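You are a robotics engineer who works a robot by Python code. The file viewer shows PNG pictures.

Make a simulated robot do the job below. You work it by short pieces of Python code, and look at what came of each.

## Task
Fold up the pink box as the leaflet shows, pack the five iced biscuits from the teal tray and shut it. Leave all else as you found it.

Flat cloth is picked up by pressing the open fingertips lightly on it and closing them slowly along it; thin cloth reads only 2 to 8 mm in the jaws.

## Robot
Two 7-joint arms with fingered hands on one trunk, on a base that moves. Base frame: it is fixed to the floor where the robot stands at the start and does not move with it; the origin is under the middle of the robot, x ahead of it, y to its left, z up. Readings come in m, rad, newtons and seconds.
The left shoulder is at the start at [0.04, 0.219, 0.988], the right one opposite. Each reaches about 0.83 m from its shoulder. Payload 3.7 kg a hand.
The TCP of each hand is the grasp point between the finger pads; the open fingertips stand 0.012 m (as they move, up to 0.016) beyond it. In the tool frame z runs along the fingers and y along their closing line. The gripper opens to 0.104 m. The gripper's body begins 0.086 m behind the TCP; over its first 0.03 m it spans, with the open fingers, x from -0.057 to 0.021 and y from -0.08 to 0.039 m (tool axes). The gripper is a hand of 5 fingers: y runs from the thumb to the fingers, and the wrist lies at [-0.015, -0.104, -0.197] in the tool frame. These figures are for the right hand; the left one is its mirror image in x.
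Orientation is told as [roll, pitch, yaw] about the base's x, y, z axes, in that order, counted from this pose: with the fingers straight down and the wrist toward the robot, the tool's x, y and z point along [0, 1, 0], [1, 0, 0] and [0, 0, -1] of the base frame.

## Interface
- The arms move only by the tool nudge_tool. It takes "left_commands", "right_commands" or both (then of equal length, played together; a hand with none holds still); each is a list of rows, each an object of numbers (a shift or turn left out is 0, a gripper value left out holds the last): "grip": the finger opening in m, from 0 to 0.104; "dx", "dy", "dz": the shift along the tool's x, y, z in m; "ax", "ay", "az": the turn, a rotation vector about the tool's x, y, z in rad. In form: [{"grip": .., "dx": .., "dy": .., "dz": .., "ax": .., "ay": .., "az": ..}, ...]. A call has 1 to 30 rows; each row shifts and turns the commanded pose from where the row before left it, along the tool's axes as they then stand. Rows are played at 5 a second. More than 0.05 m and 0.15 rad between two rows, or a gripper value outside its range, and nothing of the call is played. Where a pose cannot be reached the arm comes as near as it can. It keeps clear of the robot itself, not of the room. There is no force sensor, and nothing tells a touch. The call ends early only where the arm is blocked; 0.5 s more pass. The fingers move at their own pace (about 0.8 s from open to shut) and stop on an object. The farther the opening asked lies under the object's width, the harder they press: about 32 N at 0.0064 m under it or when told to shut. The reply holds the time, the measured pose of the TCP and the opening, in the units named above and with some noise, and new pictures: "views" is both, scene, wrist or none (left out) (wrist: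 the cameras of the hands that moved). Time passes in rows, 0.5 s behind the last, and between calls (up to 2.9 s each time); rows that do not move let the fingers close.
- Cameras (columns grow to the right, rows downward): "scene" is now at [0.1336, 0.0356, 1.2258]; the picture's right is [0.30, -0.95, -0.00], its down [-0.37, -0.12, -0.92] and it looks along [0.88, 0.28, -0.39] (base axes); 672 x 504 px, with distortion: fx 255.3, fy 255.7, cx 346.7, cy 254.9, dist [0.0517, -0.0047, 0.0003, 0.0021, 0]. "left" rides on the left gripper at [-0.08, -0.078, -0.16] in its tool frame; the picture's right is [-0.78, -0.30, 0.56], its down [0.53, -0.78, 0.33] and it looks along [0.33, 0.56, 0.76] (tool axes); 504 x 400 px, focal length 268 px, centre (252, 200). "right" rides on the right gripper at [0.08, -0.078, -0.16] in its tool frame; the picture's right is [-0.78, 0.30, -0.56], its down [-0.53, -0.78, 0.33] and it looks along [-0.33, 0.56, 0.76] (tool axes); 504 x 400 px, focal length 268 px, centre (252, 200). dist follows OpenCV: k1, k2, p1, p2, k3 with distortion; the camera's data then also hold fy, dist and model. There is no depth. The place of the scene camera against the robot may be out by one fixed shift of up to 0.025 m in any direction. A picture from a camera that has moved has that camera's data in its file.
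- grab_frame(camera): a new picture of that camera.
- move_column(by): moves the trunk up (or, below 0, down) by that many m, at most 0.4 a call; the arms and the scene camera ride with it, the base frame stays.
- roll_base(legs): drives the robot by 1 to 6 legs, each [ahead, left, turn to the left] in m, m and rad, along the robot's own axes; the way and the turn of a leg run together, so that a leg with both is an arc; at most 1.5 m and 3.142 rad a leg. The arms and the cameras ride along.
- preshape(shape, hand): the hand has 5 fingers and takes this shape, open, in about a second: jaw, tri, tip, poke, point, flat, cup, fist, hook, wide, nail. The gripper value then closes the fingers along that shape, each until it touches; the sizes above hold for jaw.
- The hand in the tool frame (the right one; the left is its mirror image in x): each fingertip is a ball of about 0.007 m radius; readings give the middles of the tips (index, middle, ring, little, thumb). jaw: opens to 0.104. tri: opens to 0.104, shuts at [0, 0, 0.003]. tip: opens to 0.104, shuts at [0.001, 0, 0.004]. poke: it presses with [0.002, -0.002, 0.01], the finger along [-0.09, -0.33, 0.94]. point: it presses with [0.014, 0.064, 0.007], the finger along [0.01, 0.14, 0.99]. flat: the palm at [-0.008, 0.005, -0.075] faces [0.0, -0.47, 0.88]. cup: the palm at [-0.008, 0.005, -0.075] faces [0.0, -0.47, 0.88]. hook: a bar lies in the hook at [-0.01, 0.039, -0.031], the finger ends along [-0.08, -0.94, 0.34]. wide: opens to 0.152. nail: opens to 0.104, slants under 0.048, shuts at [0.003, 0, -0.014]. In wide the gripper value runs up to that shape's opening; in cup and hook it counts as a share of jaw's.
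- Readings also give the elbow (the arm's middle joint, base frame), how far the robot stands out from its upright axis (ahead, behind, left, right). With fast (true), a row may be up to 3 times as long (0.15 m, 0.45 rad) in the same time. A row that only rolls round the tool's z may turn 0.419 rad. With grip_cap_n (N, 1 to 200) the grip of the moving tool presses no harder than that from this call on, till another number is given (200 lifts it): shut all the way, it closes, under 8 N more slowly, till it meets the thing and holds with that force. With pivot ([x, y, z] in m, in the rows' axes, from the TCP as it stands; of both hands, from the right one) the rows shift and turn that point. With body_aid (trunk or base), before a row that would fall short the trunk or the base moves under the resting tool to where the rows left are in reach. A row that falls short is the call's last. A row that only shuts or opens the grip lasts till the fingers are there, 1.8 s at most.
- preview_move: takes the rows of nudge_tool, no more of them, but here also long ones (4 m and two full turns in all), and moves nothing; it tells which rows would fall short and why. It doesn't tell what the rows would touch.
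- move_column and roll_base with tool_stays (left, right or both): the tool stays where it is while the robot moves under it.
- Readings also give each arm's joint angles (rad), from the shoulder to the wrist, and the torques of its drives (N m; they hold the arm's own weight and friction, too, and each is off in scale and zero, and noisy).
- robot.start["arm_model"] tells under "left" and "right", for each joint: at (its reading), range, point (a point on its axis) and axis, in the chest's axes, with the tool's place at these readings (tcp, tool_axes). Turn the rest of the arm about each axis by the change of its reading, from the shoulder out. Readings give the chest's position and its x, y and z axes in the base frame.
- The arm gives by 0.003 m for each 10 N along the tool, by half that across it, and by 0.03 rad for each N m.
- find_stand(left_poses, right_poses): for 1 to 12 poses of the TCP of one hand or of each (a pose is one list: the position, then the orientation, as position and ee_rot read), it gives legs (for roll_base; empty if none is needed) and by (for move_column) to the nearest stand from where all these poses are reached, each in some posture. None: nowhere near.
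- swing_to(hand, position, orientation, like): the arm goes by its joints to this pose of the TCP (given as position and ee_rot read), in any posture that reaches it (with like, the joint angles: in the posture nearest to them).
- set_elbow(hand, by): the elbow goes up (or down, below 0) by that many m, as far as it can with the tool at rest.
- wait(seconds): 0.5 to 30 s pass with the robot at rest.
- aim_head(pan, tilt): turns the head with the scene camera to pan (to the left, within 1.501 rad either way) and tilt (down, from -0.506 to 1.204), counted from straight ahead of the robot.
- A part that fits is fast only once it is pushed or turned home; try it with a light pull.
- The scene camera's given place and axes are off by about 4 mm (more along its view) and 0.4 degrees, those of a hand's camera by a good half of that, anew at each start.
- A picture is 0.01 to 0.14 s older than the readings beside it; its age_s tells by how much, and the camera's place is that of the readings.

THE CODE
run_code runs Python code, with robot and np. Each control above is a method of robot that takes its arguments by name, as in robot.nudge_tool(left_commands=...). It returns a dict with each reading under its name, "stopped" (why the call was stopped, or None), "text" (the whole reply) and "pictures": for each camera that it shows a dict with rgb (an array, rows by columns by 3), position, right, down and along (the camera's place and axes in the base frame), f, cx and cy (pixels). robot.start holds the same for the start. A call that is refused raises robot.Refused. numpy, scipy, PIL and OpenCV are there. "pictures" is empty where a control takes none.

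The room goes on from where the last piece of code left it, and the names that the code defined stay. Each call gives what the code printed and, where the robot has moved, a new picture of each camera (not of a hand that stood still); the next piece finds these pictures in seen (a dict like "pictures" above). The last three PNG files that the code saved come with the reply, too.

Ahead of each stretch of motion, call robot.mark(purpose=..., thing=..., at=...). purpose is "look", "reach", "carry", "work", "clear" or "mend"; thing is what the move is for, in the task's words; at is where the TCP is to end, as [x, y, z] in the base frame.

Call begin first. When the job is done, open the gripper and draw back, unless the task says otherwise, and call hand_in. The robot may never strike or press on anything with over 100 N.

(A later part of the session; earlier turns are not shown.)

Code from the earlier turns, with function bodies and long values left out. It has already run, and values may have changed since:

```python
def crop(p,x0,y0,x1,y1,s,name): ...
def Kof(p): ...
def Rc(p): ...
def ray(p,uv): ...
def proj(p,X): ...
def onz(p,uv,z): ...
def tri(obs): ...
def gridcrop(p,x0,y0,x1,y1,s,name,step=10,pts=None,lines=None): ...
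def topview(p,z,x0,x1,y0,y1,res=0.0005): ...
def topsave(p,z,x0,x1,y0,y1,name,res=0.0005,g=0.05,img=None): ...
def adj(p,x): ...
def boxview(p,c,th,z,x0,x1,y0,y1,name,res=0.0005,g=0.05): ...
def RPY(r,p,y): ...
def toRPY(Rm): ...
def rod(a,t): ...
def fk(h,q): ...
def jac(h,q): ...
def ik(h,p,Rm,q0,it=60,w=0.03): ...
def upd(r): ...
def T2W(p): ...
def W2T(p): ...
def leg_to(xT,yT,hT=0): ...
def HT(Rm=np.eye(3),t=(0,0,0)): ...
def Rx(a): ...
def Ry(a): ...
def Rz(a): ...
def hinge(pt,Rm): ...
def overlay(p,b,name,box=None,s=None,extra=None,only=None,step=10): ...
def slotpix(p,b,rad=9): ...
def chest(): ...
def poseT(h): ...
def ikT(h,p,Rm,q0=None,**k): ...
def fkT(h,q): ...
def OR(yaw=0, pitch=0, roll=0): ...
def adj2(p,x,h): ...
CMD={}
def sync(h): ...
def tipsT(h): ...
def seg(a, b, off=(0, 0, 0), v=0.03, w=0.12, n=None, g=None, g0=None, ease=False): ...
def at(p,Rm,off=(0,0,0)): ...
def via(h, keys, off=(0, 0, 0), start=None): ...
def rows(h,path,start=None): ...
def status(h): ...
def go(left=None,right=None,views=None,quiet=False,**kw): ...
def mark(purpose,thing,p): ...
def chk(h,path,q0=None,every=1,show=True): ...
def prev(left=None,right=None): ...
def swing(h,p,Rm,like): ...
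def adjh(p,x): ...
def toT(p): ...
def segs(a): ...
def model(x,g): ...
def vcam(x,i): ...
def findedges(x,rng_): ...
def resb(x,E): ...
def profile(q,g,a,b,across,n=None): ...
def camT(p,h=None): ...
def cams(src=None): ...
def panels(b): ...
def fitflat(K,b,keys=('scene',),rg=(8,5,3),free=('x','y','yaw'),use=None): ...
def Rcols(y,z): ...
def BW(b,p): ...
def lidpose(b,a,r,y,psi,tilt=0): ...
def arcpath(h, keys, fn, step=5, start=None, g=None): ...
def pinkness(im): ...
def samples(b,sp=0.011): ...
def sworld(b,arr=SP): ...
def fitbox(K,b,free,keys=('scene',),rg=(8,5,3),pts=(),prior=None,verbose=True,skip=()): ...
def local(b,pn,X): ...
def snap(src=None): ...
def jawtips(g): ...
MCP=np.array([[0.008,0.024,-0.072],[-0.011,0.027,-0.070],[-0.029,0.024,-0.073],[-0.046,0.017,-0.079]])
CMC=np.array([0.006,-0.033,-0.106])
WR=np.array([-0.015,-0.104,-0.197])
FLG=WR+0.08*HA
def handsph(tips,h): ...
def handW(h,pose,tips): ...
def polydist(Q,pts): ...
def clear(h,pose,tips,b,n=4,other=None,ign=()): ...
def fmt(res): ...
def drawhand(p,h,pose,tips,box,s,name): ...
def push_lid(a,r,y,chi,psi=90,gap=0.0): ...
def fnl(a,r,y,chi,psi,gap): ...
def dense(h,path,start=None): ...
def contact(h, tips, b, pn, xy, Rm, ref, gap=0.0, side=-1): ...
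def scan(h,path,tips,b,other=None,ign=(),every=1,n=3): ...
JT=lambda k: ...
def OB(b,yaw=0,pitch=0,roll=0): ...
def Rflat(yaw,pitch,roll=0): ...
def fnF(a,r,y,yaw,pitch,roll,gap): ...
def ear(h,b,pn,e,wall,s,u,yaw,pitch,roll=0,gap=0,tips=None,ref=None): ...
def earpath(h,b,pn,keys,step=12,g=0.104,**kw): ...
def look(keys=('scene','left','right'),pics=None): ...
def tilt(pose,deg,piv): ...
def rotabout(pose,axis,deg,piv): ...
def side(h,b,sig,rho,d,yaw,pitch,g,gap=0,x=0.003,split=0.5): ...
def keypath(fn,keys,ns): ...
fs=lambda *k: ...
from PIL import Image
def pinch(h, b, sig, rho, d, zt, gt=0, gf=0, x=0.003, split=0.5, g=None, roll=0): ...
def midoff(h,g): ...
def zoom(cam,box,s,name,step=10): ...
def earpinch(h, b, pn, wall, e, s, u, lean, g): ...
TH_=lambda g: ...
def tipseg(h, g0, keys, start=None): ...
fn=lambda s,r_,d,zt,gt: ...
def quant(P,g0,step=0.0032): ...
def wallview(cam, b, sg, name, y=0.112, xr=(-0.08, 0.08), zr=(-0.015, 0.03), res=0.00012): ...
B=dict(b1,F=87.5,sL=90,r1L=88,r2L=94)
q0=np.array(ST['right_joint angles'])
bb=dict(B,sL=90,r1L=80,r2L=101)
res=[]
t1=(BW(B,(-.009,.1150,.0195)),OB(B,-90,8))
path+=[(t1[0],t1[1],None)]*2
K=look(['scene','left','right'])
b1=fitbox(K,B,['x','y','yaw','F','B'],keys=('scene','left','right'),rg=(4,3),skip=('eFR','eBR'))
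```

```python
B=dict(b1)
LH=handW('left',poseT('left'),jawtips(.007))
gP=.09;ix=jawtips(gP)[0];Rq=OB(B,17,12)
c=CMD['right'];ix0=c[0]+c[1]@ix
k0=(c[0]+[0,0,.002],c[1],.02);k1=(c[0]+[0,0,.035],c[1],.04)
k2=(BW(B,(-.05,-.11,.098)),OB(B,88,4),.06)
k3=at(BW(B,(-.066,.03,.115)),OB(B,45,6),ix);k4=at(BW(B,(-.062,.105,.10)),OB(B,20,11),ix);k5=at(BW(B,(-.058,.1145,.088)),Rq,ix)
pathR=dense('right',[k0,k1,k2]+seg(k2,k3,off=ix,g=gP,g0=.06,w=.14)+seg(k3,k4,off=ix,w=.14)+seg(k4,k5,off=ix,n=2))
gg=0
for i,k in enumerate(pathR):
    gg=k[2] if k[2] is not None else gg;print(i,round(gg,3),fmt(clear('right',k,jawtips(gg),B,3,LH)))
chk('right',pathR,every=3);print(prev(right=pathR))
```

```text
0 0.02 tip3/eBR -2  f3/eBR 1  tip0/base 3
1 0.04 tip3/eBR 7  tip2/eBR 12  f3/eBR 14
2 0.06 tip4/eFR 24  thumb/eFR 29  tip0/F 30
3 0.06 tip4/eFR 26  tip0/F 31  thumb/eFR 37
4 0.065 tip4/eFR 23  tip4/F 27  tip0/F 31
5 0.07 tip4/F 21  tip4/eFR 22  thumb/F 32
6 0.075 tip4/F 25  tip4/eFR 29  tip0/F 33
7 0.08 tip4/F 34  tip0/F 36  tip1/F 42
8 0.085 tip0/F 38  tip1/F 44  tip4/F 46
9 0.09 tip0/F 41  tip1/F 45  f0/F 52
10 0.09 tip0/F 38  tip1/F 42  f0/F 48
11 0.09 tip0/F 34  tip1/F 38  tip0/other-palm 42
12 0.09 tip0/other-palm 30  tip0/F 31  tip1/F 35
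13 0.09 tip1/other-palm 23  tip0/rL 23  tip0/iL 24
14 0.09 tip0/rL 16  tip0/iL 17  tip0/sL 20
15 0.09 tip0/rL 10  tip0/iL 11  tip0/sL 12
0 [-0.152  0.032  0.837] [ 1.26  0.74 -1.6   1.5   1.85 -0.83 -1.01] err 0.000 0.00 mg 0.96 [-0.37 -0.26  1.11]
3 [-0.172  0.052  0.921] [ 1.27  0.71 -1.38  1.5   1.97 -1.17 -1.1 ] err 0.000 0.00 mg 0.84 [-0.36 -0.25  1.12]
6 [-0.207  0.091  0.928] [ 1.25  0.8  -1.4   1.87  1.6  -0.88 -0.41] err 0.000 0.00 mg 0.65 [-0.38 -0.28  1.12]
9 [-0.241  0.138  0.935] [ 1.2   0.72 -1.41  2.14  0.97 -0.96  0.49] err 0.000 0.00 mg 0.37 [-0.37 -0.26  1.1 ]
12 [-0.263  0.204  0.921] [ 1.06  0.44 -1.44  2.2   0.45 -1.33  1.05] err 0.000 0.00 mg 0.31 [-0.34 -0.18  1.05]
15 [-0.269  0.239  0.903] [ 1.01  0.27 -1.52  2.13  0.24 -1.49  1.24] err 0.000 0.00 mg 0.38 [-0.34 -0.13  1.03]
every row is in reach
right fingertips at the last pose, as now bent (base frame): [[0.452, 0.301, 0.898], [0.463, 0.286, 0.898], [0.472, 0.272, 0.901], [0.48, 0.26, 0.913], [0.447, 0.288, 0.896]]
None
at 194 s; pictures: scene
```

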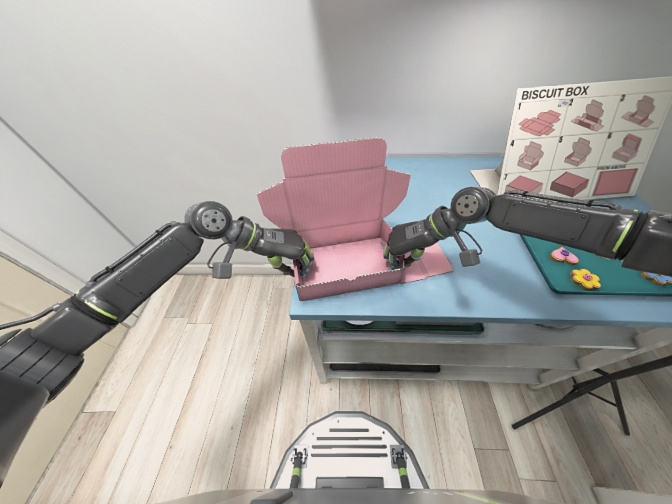

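```python
c=CMD['right']
mark('reach','top of the left inner wall',pathR[-1][0])
r=go(right=[(c[0],c[1],.03)]+pathR[1:])
K=look(['scene','left','right']);status('left')
b1=fitbox(K,B,['x','y','yaw','F','B','sL'],keys=('scene','left','right'),rg=(4,3),skip=('eFR','eBR'))
print(local(b1,'base',tipsT('right')).round(4))
overlay(K['left'],b1,'o_l.png',box=(230,110,390,270),s=6)
overlay(K['right'],b1,'o_r.png',box=(130,80,350,330),s=4)
```

```text
t 199.3 chest z 1.1901
right p [-0.2707  0.2403  0.9014] err [-1.3281  0.9311 -1.4714] rot [-0.3  0.1  0.1] grip 0.0918 
  q [1.208, 0.26, -1.688, 2.135, 0.318, -1.443, 1.436] tq [12.64, -0.64, 8.04, 2.55, -1.03, 0.3, -0.32] 
  tips [[0.0055, 0.051, 0.0039], [-0.0114, 0.0518, 0.0038], [-0.0281, 0.0523, 0.0003], [-0.0423, 0.0508, -0.016], [-0.0002, -0.0528, 0.0026]]
left p [-0.1814  0.2815  0.8461] err [-1.3311  1.9854  3.9834] rot [ 0.1  0.4 -0.3] grip 0.0107 
  q [0.668, 0.705, -0.778, 1.646, 1.492, -1.134, -0.833] tq [10.02, 5.56, 4.67, 1.97, 0.2, 0.21, 0.35] 
  tips [[-0.0049, 0.0102, 0.003], [0.0106, 0.0109, 0.0042], [0.0275, 0.011, 0.0012], [0.0433, 0.0121, -0.0112], [-0.0001, -0.0091, 0.0022]]
fit {'x': (-0.1441, 0.0002), 'y': (0.1688, 0.0002), 'yaw': (14.0, 0.1), 'F': (87.3, 0.4), 'B': (86.8, 0.1), 'sL': (89.1, 0.7)} {'scene': 85, 'left': 59, 'right': 69} 0.46
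[[-0.0579  0.1186  0.0854]
 [-0.0528  0.1025  0.0857]
 [-0.0486  0.0864  0.0893]
 [-0.0495  0.0715  0.105 ]
 [-0.1547  0.0863  0.0654]]
at 199 s; pictures: scene, right, o_l.png, o_r.png
```

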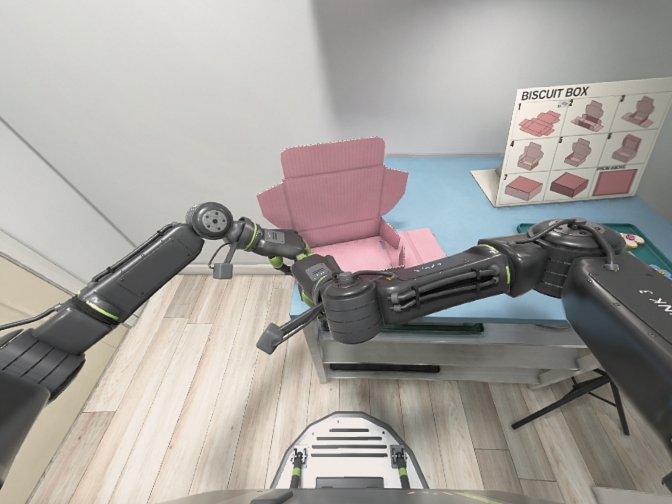

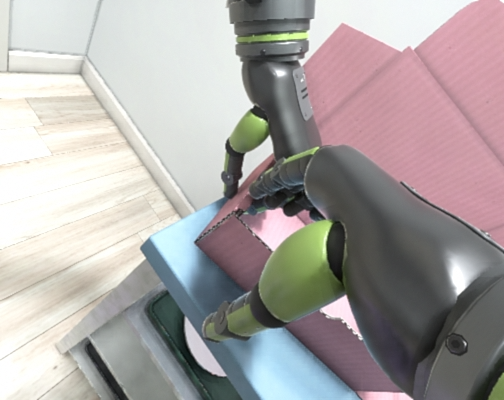

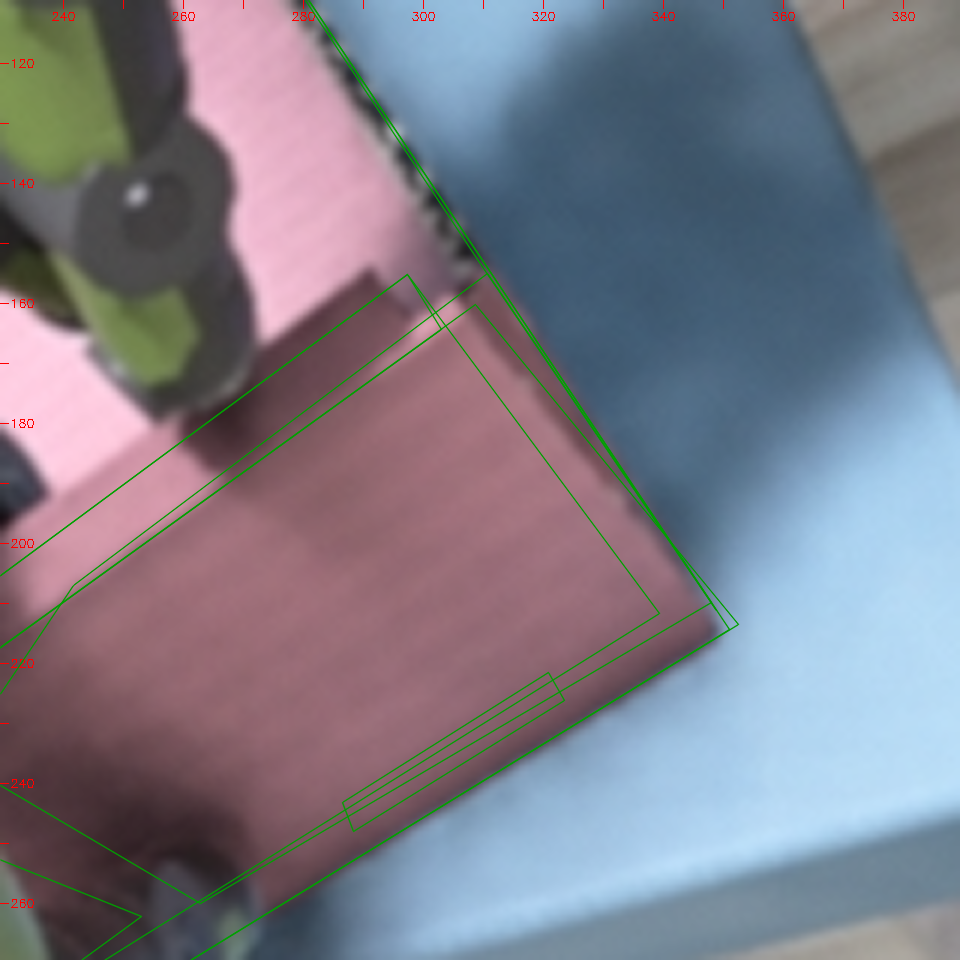

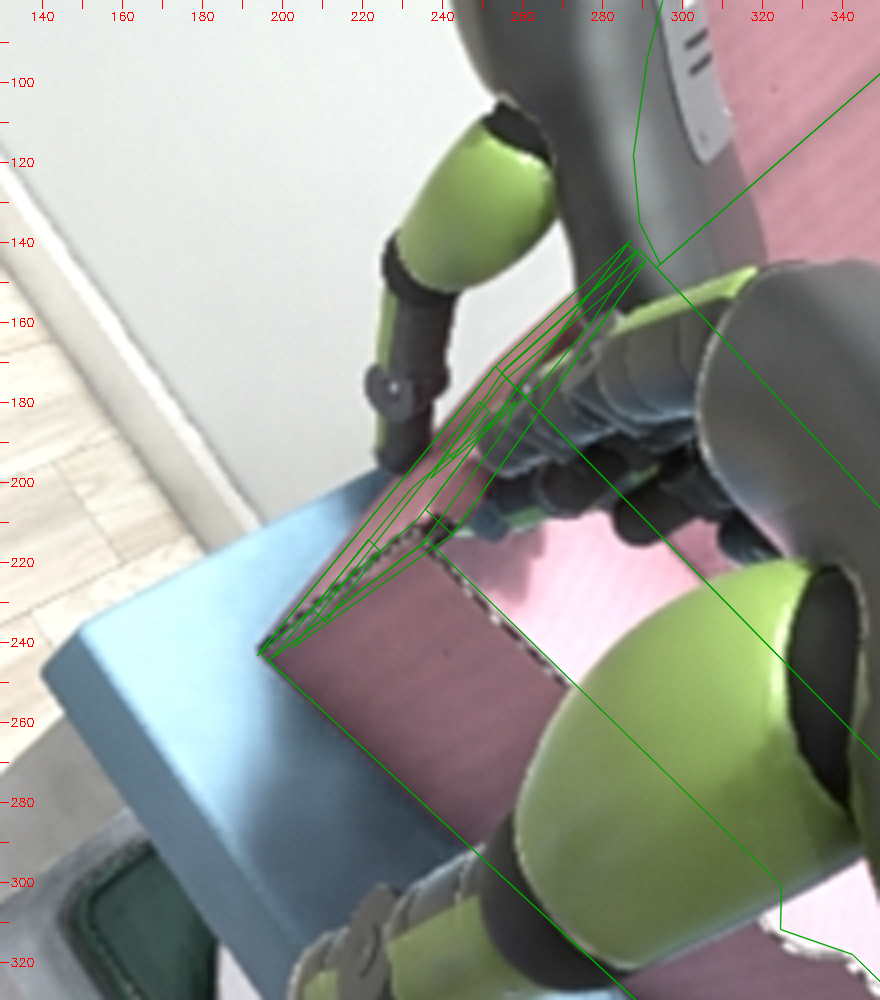

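```python
B=dict(b1);Kpre=K
Rq=CMD['right'][1]
k6=at(BW(B,(-.056,.1150,.081)),Rq,ix);k7=at(BW(B,(-.056,.1150,.0695)),Rq,ix)
pR=seg(CMD['right'],k6,n=2)+seg(k6,k7,n=5)+[(k7[0],k7[1],None)]
cl=CMD['left'];pL=[(cl[0],cl[1],0.0)]
mark('work','top of the left inner wall',k7[0])
r=go(left=pL,right=pR,grip_cap_n=6)
K=look(['scene','left','right'])
print(local(B,'base',tipsT('right')).round(4));print(local(B,'base',tipsT('left')).round(4))
zoom('left',(230,110,390,270),6,'o_l.png');zoom('right',(180,130,320,270),7,'o_r.png')
```

```text
t 201.4 chest z 1.1894
left p [-0.1815  0.2813  0.846 ] err [-1.4762  1.8153  3.8834] rot [ 0.1  0.3 -0.3] grip 0.0113 
  q [0.67, 0.703, -0.78, 1.642, 1.491, -1.134, -0.833] tq [9.86, 5.69, 4.51, 2.01, 0.27, 0.05, 0.41] 
  tips [[-0.0055, 0.0109, 0.003], [0.0106, 0.0109, 0.0042], [0.0275, 0.011, 0.0012], [0.0433, 0.0121, -0.0112], [-0.0005, -0.0103, 0.0012]]
right p [-0.2695  0.2374  0.8887] err [-1.092   0.9117  4.3286] rot [ 0.8 -1.1  0.4] grip 0.0912 
  q [1.185, 0.276, -1.723, 2.122, 0.25, -1.403, 1.456] tq [9.14, 1.27, 3.68, 0.23, 0.85, -0.49, -0.42] 
  tips [[0.0061, 0.055, 0.0031], [-0.0114, 0.0518, 0.0038], [-0.0281, 0.0523, 0.0003], [-0.0423, 0.0508, -0.016], [-0.0002, -0.0528, 0.0026]]
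[[-0.0544  0.1173  0.0758]
 [-0.0526  0.0997  0.0743]
 [-0.0484  0.0835  0.0778]
 [-0.0496  0.0684  0.0933]
 [-0.1539  0.0832  0.0514]]
[[-0.0149  0.1072  0.0219]
 [ 0.0011  0.1065  0.0207]
 [ 0.0181  0.1062  0.0236]
 [ 0.0339  0.1062  0.0359]
 [-0.0092  0.1283  0.0208]]
at 201 s; pictures: scene, right, o_l.png, o_r.png
```

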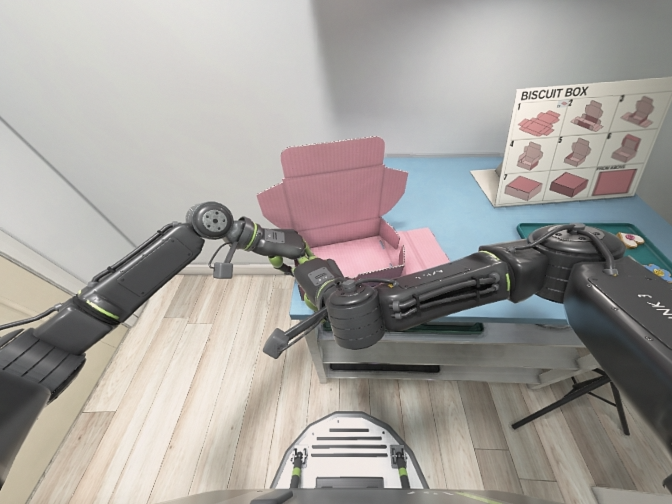

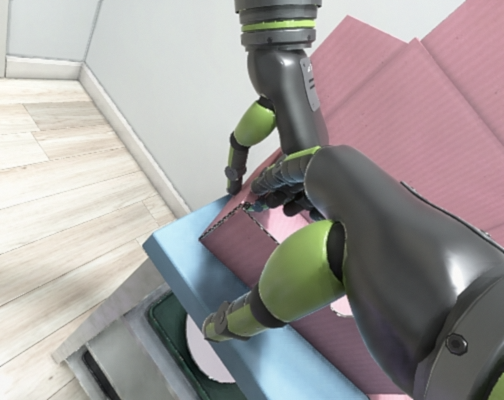

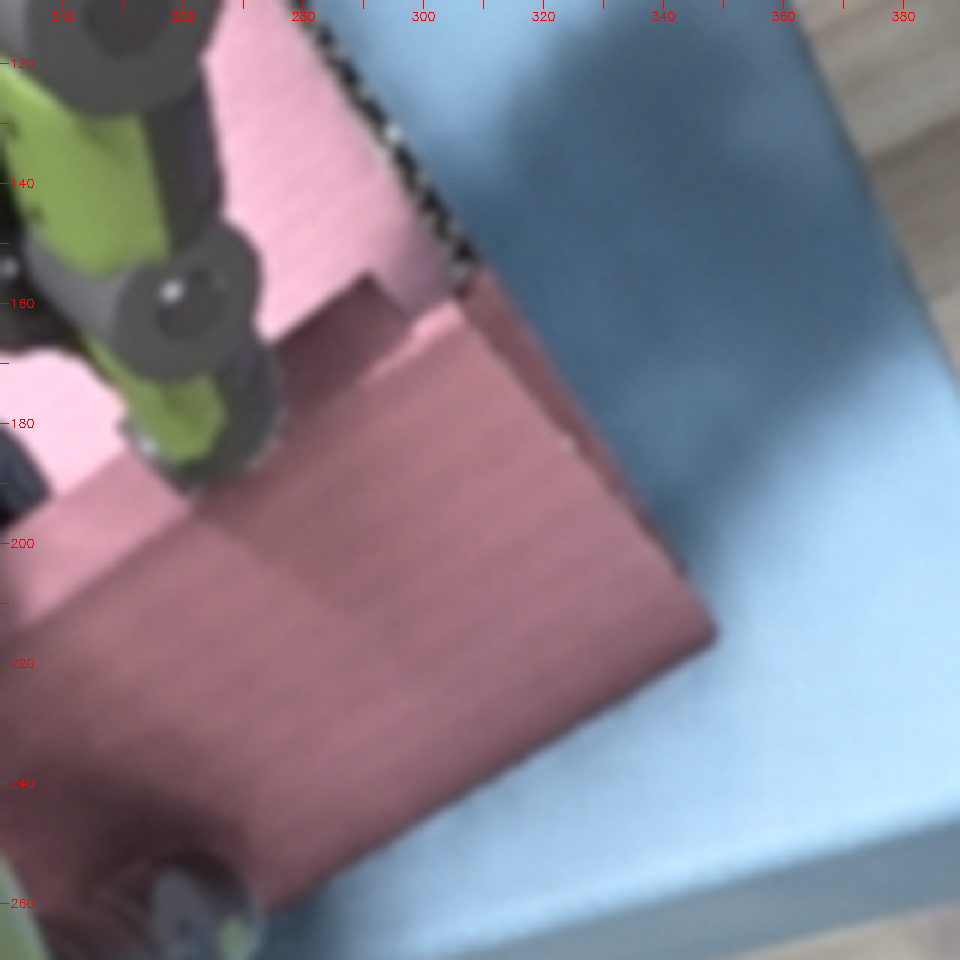

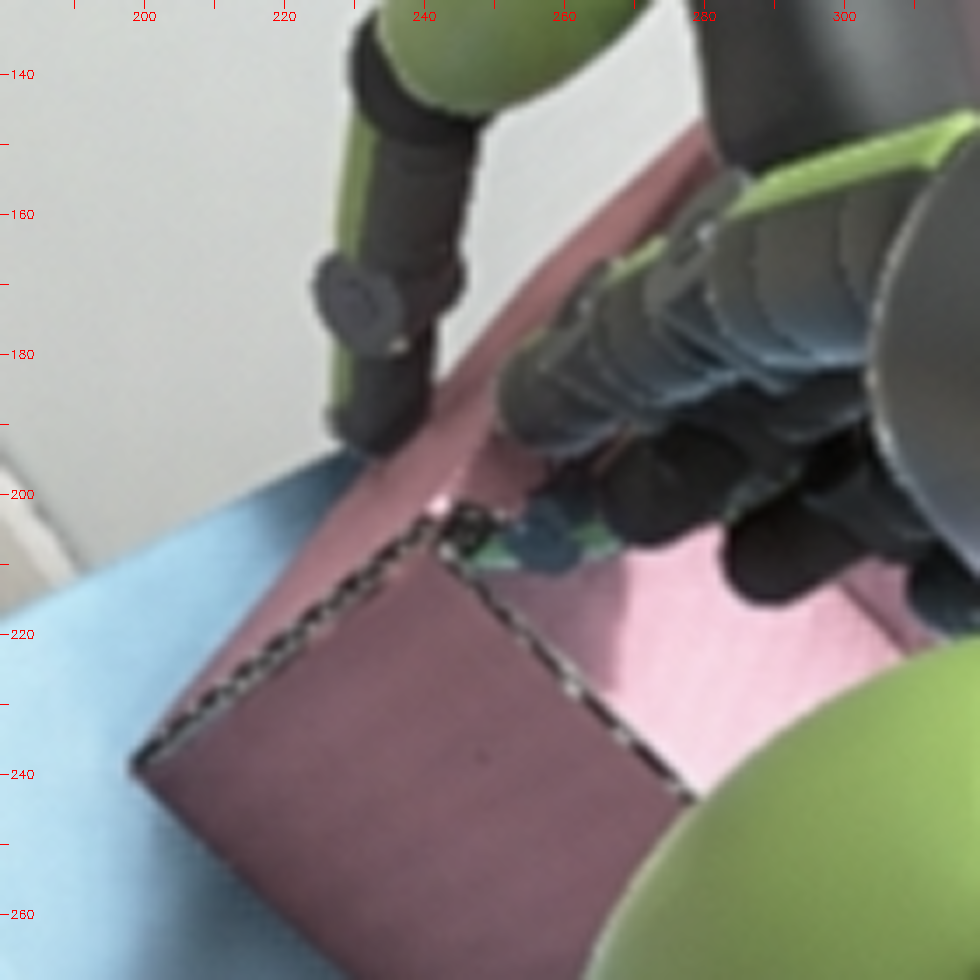

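```python
Kp2=K
ka=at(BW(B,(-.056,.1145,.0795)),Rq,ix);kb=at(BW(B,(-.056,.1112,.0795)),Rq,ix);kc=at(BW(B,(-.056,.1108,.064)),Rq,ix)
pR=seg(CMD['right'],ka,n=1)+seg(ka,kb,n=1)+seg(kb,kc,n=6)+[(kc[0],kc[1],None)]
mark('mend','top of the left inner wall',kc[0])
r=go(right=pR)
K=look(['scene','left','right']);status('left')
print(local(B,'base',tipsT('right')).round(4));print(local(B,'base',tipsT('left')).round(4))
def side_by(cam,Ks,box,s,name):
    ims=[np.array(Image.fromarray(k[cam]['rgb']).crop(box).resize(((box[2]-box[0])*s,(box[3]-box[1])*s),Image.BICUBIC)) for k in Ks]
    for im in ims:
        for v in range(0,im.shape[0],5*s):im[v,::6]=(0,255,0)
        for u in range(0,im.shape[1],5*s):im[::6,u]=(0,255,0)
    Image.fromarray(np.hstack(ims)).save(name)
side_by('left',[Kpre,Kp2,K],(275,140,320,185),10,'o_l.png');zoom('right',(180,130,320,270),7,'o_r.png')
```

```text
t 203.5 chest z 1.1909
right p [-0.2685  0.2348  0.8879] err [-1.1071  2.3701  9.0286] rot [ 1.6 -2.   0.4] grip 0.091 
  q [1.168, 0.3, -1.726, 2.136, 0.211, -1.393, 1.459] tq [7.03, 1.92, 2.15, -1.78, 1.58, -0.61, -0.47] 
  tips [[0.0056, 0.0536, 0.0033], [-0.0114, 0.0518, 0.0038], [-0.0281, 0.0523, 0.0003], [-0.0423, 0.0508, -0.016], [-0.0002, -0.0528, 0.0026]]
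left p [-0.1827  0.281   0.8456] err [-2.688   1.4968  3.4834] rot [ 0.2  0.3 -0.1] grip 0.0113 
  q [0.67, 0.703, -0.78, 1.639, 1.491, -1.136, -0.833] tq [9.94, 4.73, 4.42, 3.21, 0.93, -0.05, 0.5] 
  tips [[-0.0055, 0.0109, 0.003], [0.0106, 0.0109, 0.0042], [0.0275, 0.011, 0.0012], [0.0433, 0.0121, -0.0112], [-0.0005, -0.0103, 0.0012]]
[[-0.0554  0.1136  0.0756]
 [-0.0524  0.0968  0.0745]
 [-0.0483  0.0805  0.0779]
 [-0.0498  0.0653  0.0932]
 [-0.1533  0.0806  0.0495]]
[[-0.0162  0.1072  0.0215]
 [-0.0001  0.1065  0.0202]
 [ 0.0168  0.1062  0.0232]
 [ 0.0327  0.1063  0.0355]
 [-0.0104  0.1283  0.0204]]
at 204 s; pictures: scene, right, o_l.png, o_r.png
```

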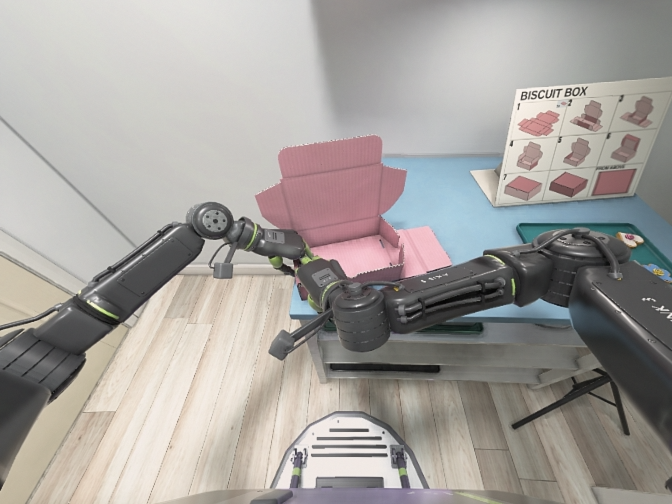

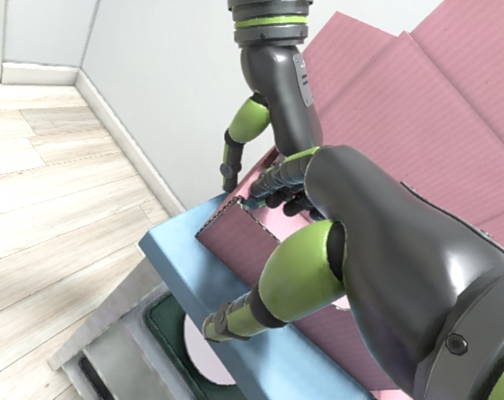

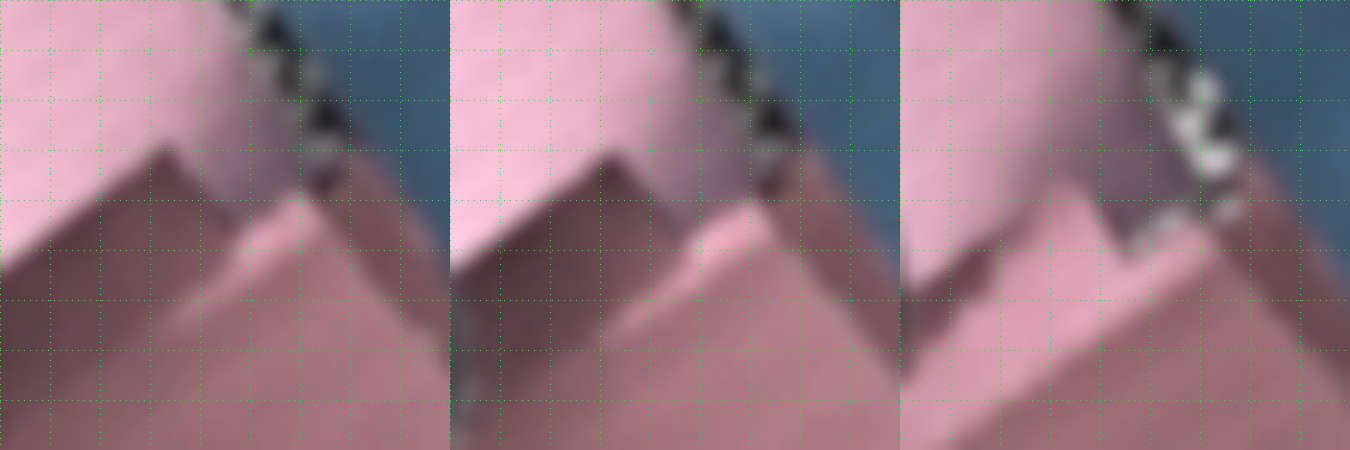

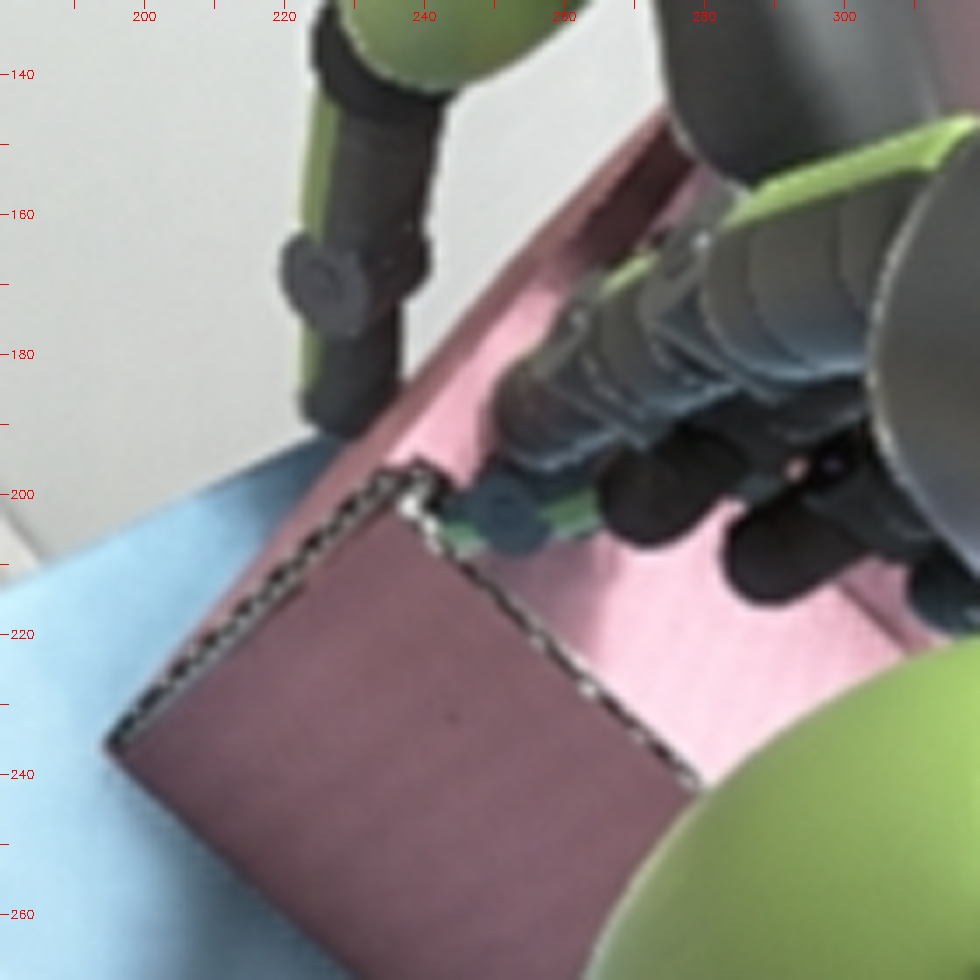

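```python
cl=CMD['left'];a=(cl[0]+[0,0,.003],cl[1])
mark('work','tabs of the left inner wall',a[0])
r=go(left=[(cl[0],cl[1],.022),(a[0],a[1],None)],grip_cap_n=12,quiet=True)
Kp3=look(['scene','left','right']);status('left');status('right')
kd=at(BW(B,(-.056,.1118,.0755)),Rq,ix)
r=go(right=seg(CMD['right'],kd,n=5))
K=look(['scene','left','right']);status('left')
print(local(B,'base',tipsT('right')).round(4));print(local(B,'base',tipsT('left')).round(4))
side_by('left',[Kp3,K],(200,120,360,280),4,'o_l.png');zoom('right',(180,130,320,270),7,'o_r.png')
```

```text
left p [-0.1827  0.2802  0.8486] err [-2.6618  0.7693  3.4834] rot [ 0.1  0.4 -0.3] grip 0.0233 
  q [0.672, 0.705, -0.778, 1.644, 1.492, -1.14, -0.827] tq [12.01, 4.8, 5.73, 2.62, 0.64, 0.42, 0.43] 
  tips [[-0.006, 0.0177, 0.0027], [0.0114, 0.0179, 0.0038], [0.0287, 0.0185, 0.0002], [0.0415, 0.0201, -0.0125], [0.0, -0.0193, 0.0028]]
right p [-0.2672  0.2335  0.8874] err [0.2061 1.0153 8.5286] rot [ 1.7 -2.   0. ] grip 0.091 
  q [1.168, 0.297, -1.724, 2.133, 0.209, -1.396, 1.461] tq [6.25, 0.89, 1.36, -0.93, 2.0, -0.24, -0.52] 
  tips [[0.0063, 0.0532, 0.0041], [-0.0114, 0.0518, 0.0038], [-0.0281, 0.0523, 0.0003], [-0.0423, 0.0508, -0.016], [-0.0002, -0.0528, 0.0026]]
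t 206.9 chest z 1.1878
right p [-0.2652  0.2343  0.8908] err [2.4104 0.899  0.4286] rot [ 0.6 -0.6 -0.1] grip 0.0914 
  q [1.197, 0.286, -1.714, 2.135, 0.272, -1.414, 1.457] tq [10.61, -1.24, 5.25, 1.78, 0.51, 0.13, -0.5] 
  tips [[0.0054, 0.0508, 0.0051], [-0.0114, 0.0518, 0.0038], [-0.0281, 0.0523, 0.0003], [-0.0423, 0.0508, -0.016], [-0.0002, -0.0528, 0.0026]]
left p [-0.1823  0.2805  0.8488] err [-2.2986  0.9885  3.6834] rot [ 0.1  0.4 -0.3] grip 0.0236 
  q [0.674, 0.709, -0.777, 1.655, 1.491, -1.14, -0.82] tq [10.9, 5.73, 5.87, 2.61, 0.58, 0.46, 0.42] 
  tips [[-0.006, 0.0177, 0.0027], [0.0114, 0.0179, 0.0038], [0.0287, 0.0185, 0.0002], [0.0415, 0.0201, -0.0125], [0.0, -0.0193, 0.0028]]
[[-0.0541  0.1112  0.0745]
 [-0.0491  0.0951  0.076 ]
 [-0.045   0.0789  0.0794]
 [-0.0463  0.0638  0.0949]
 [-0.1508  0.0796  0.0539]]
[[-0.0167  0.0999  0.0259]
 [ 0.0007  0.099   0.0248]
 [ 0.018   0.0982  0.0283]
 [ 0.0309  0.0979  0.041 ]
 [-0.0094  0.1363  0.0208]]
at 207 s; pictures: scene, right, left, o_l.png, o_r.png
```

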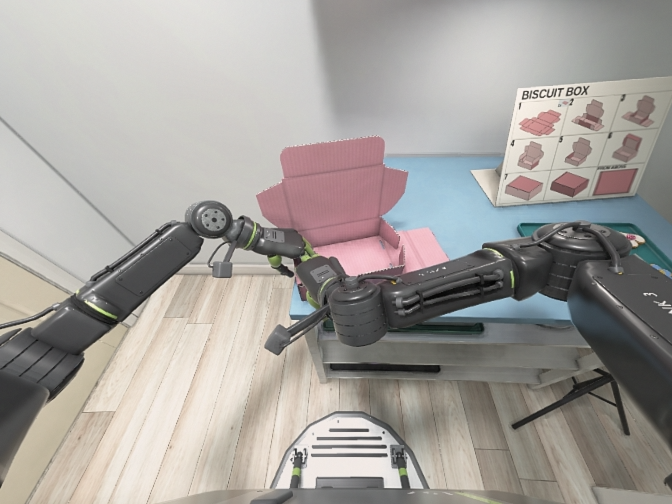

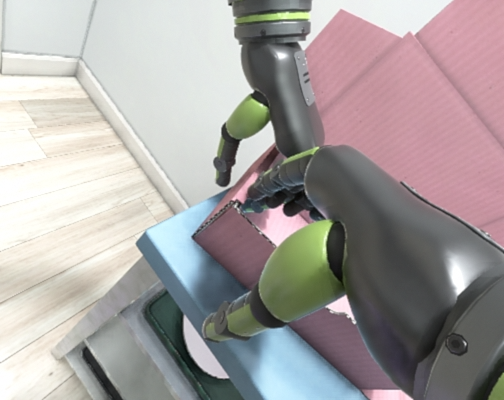

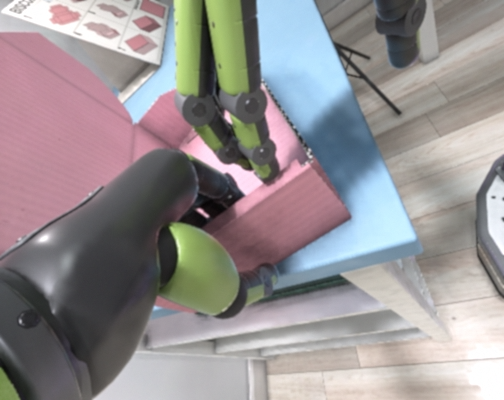

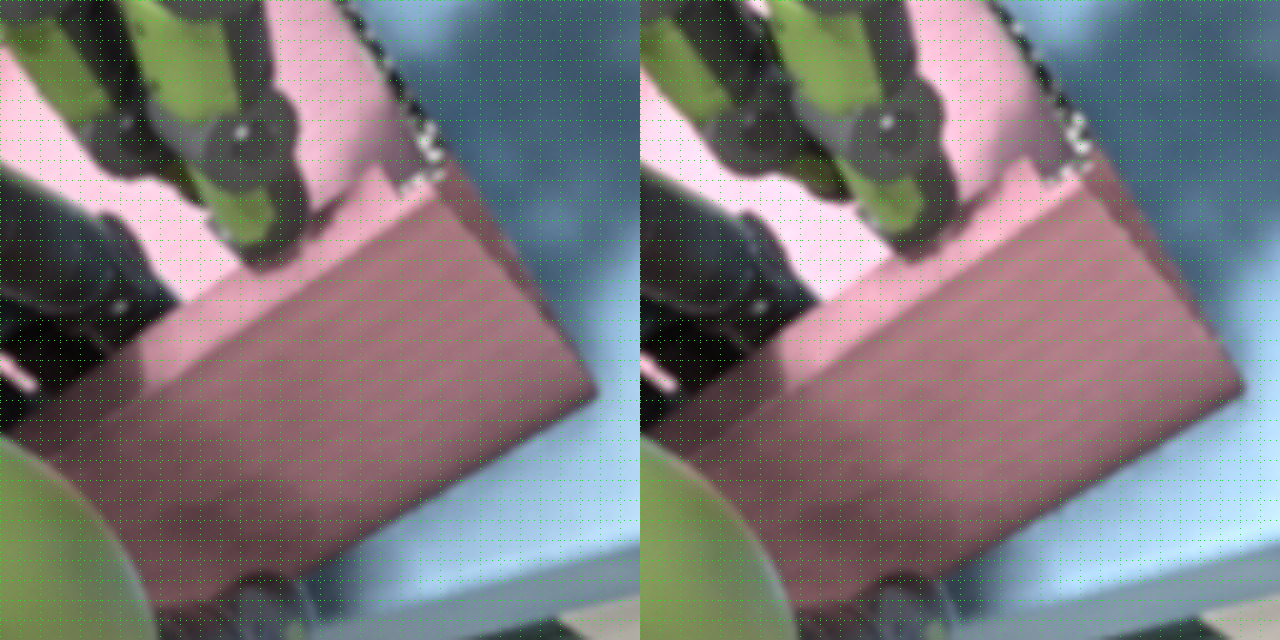

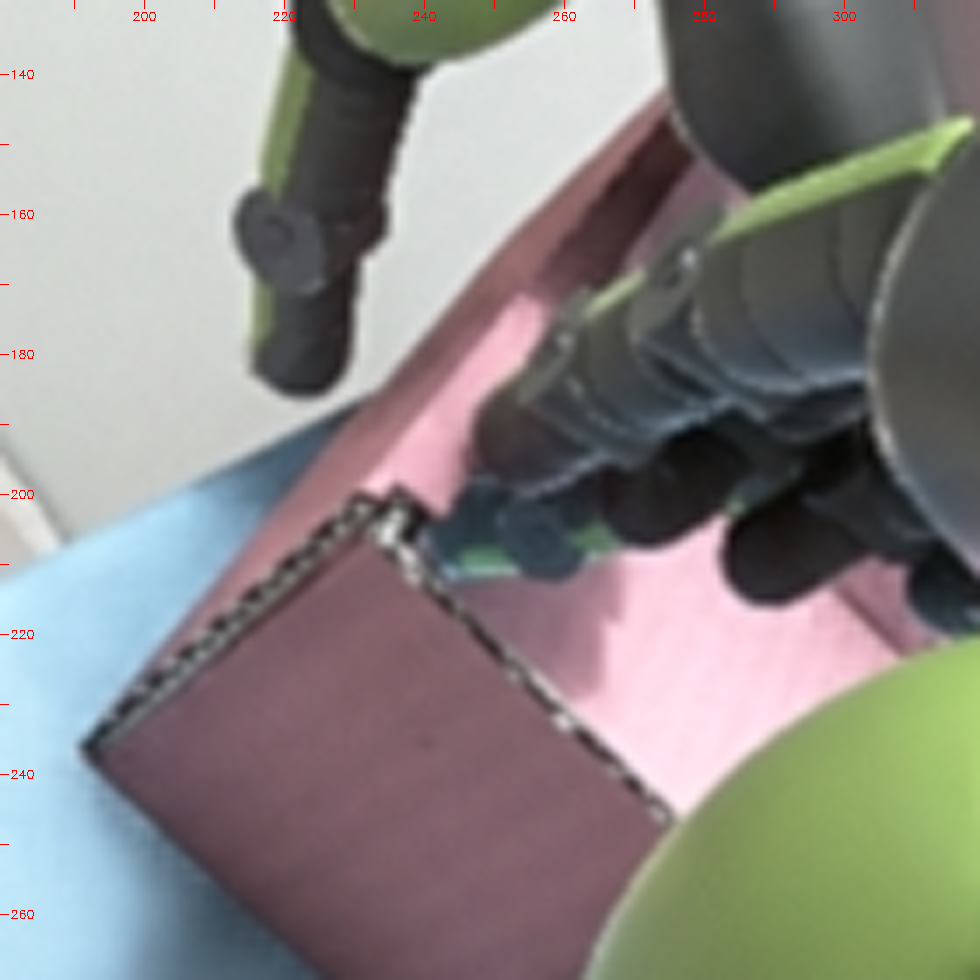

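```python
ke=at(BW(B,(-.058,.108,.092)),Rq,ix);kf=at(BW(B,(-.066,.02,.118)),OB(B,42,12),ix);kg=at(BW(B,(-.06,-.06,.125)),OB(B,56,18),ix)
pR=dense('right',seg(CMD['right'],ke,n=1)+seg(ke,kf,off=ix,w=.14,v=.04)+seg(kf,kg,off=ix,w=.14,v=.04))
mark('reach','right side wall of the pink box',kg[0])
r=go(right=pR)
K=look(['scene','left','right'])
b1=fitbox(K,B,['x','y','yaw','F','B'],keys=('scene','left','right'),rg=(4,3),skip=('eFR','eBR'))
wallview('right',b1,1,'o_r.png');zoom('scene',(270,210,380,310),8,'o_s.png');print(local(b1,'base',K['right']['position']))
```

```text
t 210.0 chest z 1.1878
right p [-0.2005  0.0481  0.9322] err [-1.072   1.5418 -2.329 ] rot [0.1 0.  0.1] grip 0.0916 
  q [1.567, 1.016, -1.906, 1.948, 2.053, -0.379, -0.733] tq [13.42, -0.62, 8.88, 1.22, 0.21, 0.9, -0.26] 
  tips [[0.0066, 0.0521, 0.0041], [-0.0114, 0.0518, 0.0038], [-0.0281, 0.0523, 0.0003], [-0.0423, 0.0508, -0.016], [-0.0002, -0.0528, 0.0026]]
fit {'x': (-0.1442, 0.0001), 'y': (0.1691, 0.0002), 'yaw': (14.1, 0.1), 'F': (87.4, 0.2), 'B': (86.5, 0.1)} {'scene': 140, 'left': 98, 'right': 119} 0.48
[[-0.217  -0.1614  0.2334]]
at 210 s; pictures: scene, right, o_r.png, o_s.png
```

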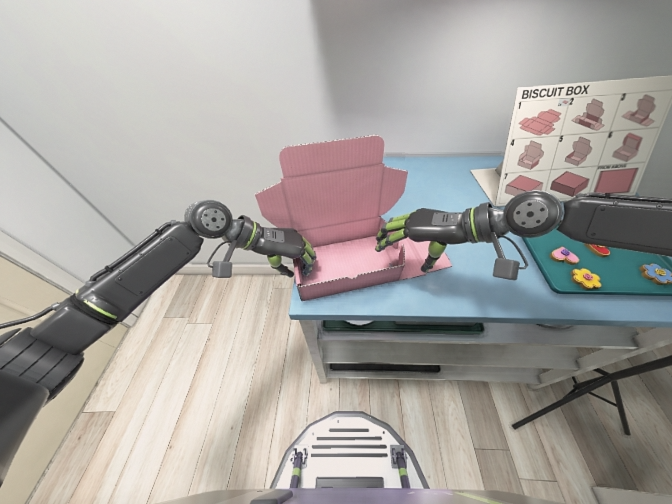

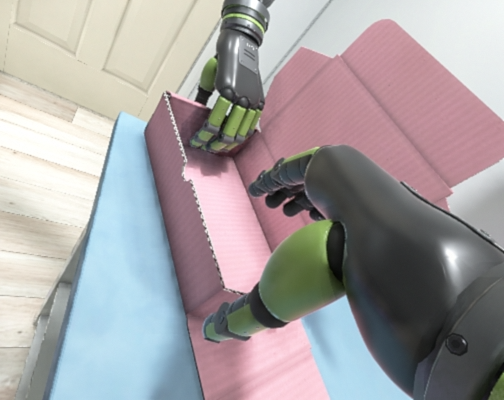

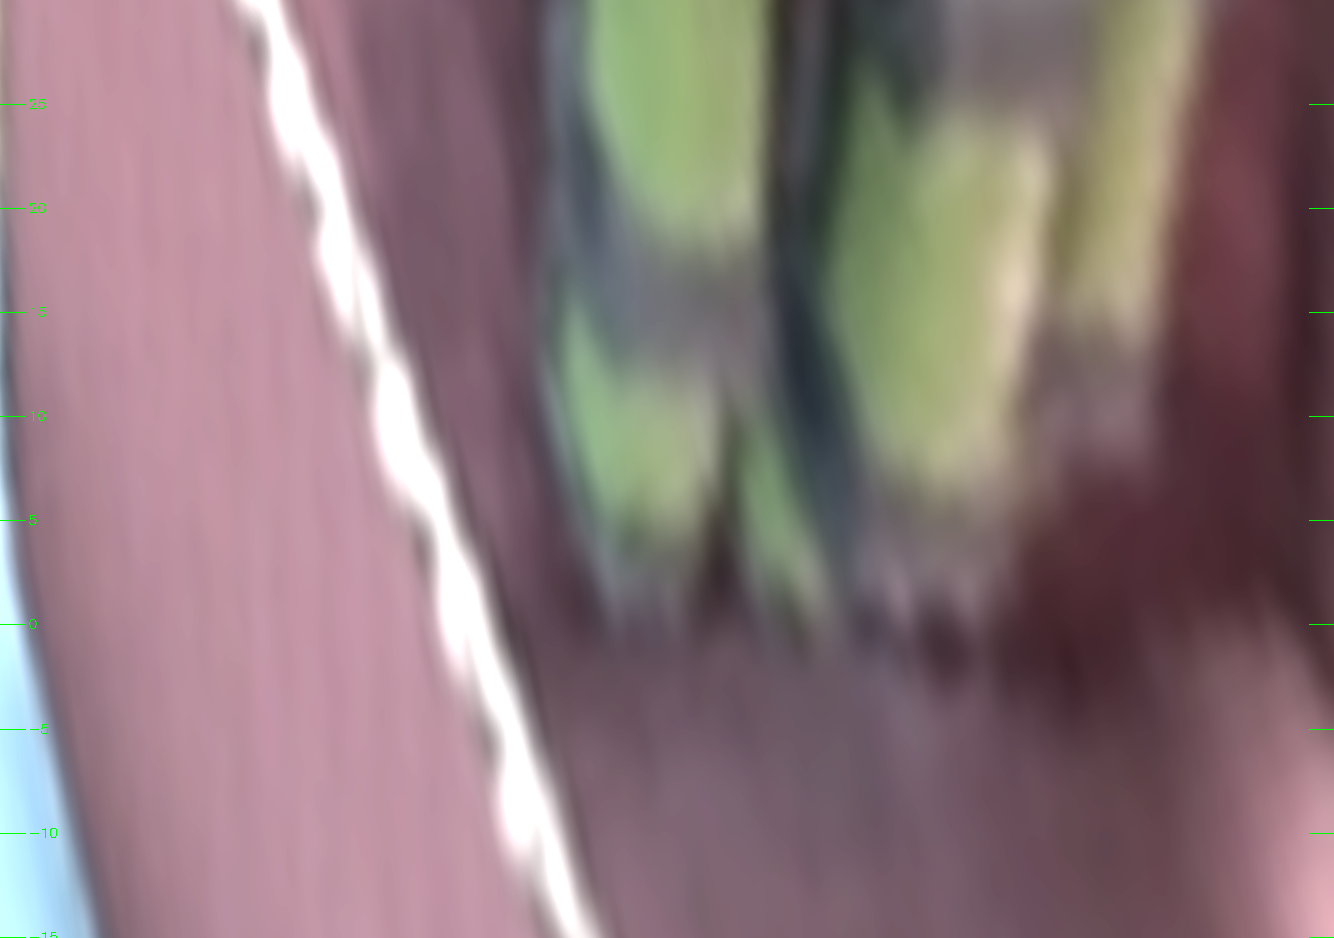

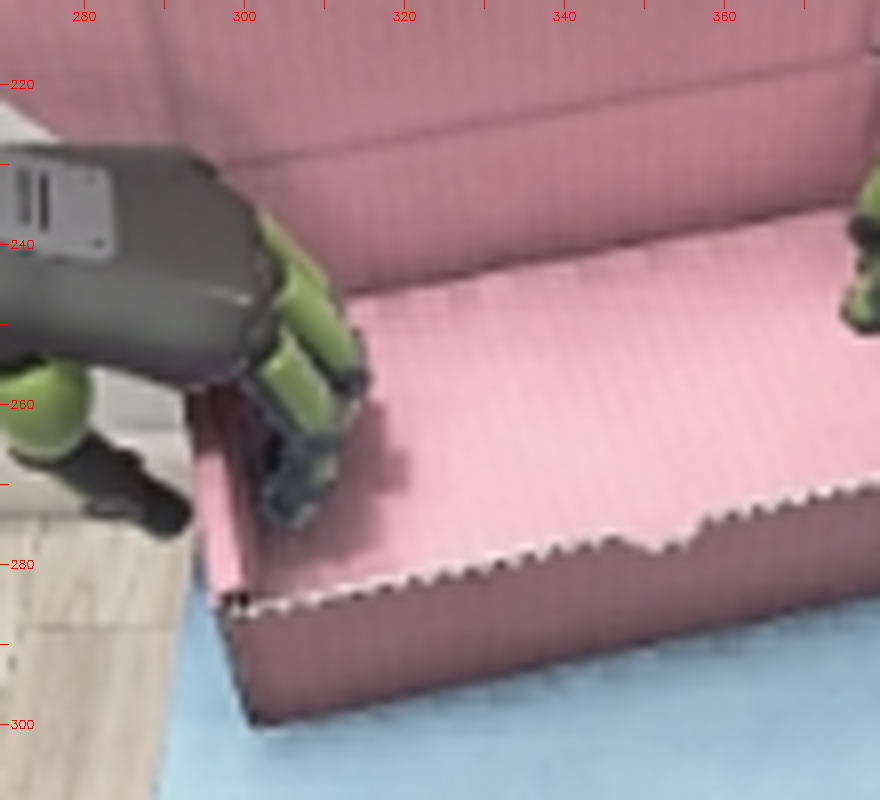

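```python
B=dict(b1,sL=90,r1L=90,r2L=90,eFL=90,eBL=90,eFR=77,eBR=77)
gl=(BW(B,(-.009,.1160,.047)),OB(dict(B,yaw=B['yaw']-1.8),-90,0))
p1=seg(CMD['left'],gl,n=2)+[(gl[0],gl[1],0.0),(gl[0],gl[1],None)]
Bt=dict(B,x=-.165,y=.153+.05,yaw=0)   # before the base moves it stays at the table's edge
Bt['y']=.160
g2=(BW(Bt,(-.009,.1160,.0478)),OB(dict(Bt,yaw=-1.8),-90,0))
mark('reach','left side wall of the pink box',gl[0])
r=go(left=p1,grip_cap_n=30)
print(local(B,'base',tipsT('left')).round(4))
LOGB=dict(B)
p2=seg(gl,g2,n=5,ease=True)
for i,k in enumerate(p2):
    t=(i+1)/5;bb=dict(B,x=B['x']+(Bt['x']-B['x'])*t,y=B['y']+(Bt['y']-B['y'])*t,yaw=B['yaw']*(1-t))
    print(fmt(clear('right',poseT('right'),jawtips(.09),bb,2)))
```

```text
t 212.3 chest z 1.1878
left p [-0.1825  0.2793  0.8711] err [-1.2943 -0.1643  1.4834] rot [-0.3  0.4 -0.4] grip 0.0038 
  q [0.785, 0.691, -0.833, 1.702, 1.403, -1.265, -0.66] tq [11.87, 4.5, 6.3, 1.82, 0.46, 0.56, 0.39] 
  tips [[-0.0025, 0.0095, 0.0041], [0.0096, 0.0076, 0.0041], [0.0268, 0.0033, -0.0012], [0.0427, 0.0054, -0.0131], [-0.001, -0.009, 0.0019]]
[[-0.0132  0.1067  0.0444]
 [-0.001   0.1082  0.0443]
 [ 0.0164  0.1118  0.0495]
 [ 0.0323  0.1091  0.0613]
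 [-0.011   0.1252  0.0466]]
tip4/F 36  tip4/eFR 36
tip4/F 35  tip4/eFR 35
tip4/eFR 35  tip4/F 36
tip4/eFR 35  tip4/F 40
tip4/eFR 34  thumb/eFR 43
at 212 s; pictures: scene, left
```

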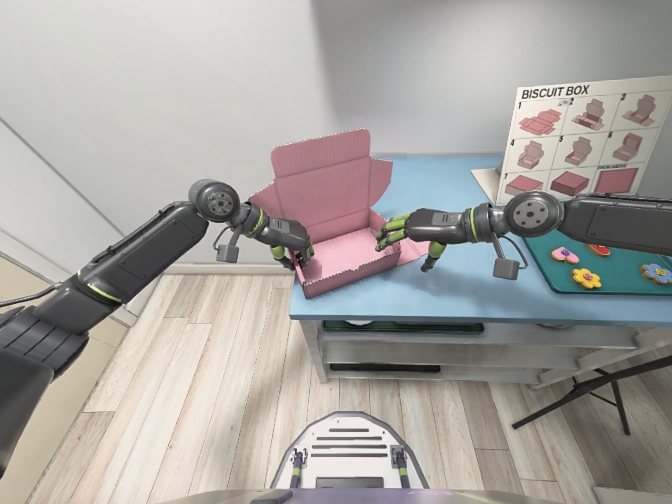

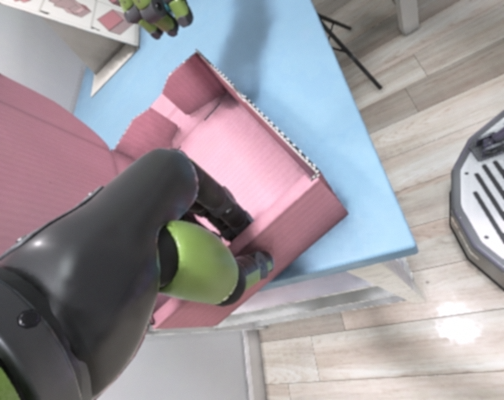

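```python
K=look(['scene','left','right']);status('left')
piv=BW(B,(-.009,.116,0));d=9;c_=piv+Rz(d)@(BW(B,(0,0,0))-piv)
b1=fitbox(K,dict(B,x=c_[0],y=c_[1],yaw=B['yaw']+d),['x','y','yaw','F','B'],keys=('scene','left','right'),rg=(8,5,3),skip=('eFR','eBR'))
overlay(K['scene'],b1,'o_s.png',box=(230,110,480,320),s=4)
print(local(b1,'base',tipsT('left')).round(4))
```

```text
left p [-0.1825  0.2793  0.8711] err [-1.2943 -0.1643  1.4834] rot [-0.3  0.4 -0.4] grip 0.0038 
  q [0.785, 0.691, -0.833, 1.702, 1.403, -1.265, -0.66] tq [11.87, 4.5, 6.3, 1.82, 0.46, 0.56, 0.39] 
  tips [[-0.0025, 0.0095, 0.0041], [0.0096, 0.0076, 0.0041], [0.0268, 0.0033, -0.0012], [0.0427, 0.0054, -0.0131], [-0.001, -0.009, 0.0019]]
fit {'x': (-0.1261, 0.0002), 'y': (0.1764, 0.0002), 'yaw': (23.5, 0.1), 'F': (87.4, 0.3), 'B': (86.6, 0.1)} {'scene': 125, 'left': 82, 'right': 116} 0.52
[[-0.0152  0.108   0.0444]
 [-0.003   0.1074  0.0443]
 [ 0.0148  0.1082  0.0495]
 [ 0.03    0.103   0.0613]
 [-0.01    0.1258  0.0466]]
at 212 s; pictures: o_s.png
```

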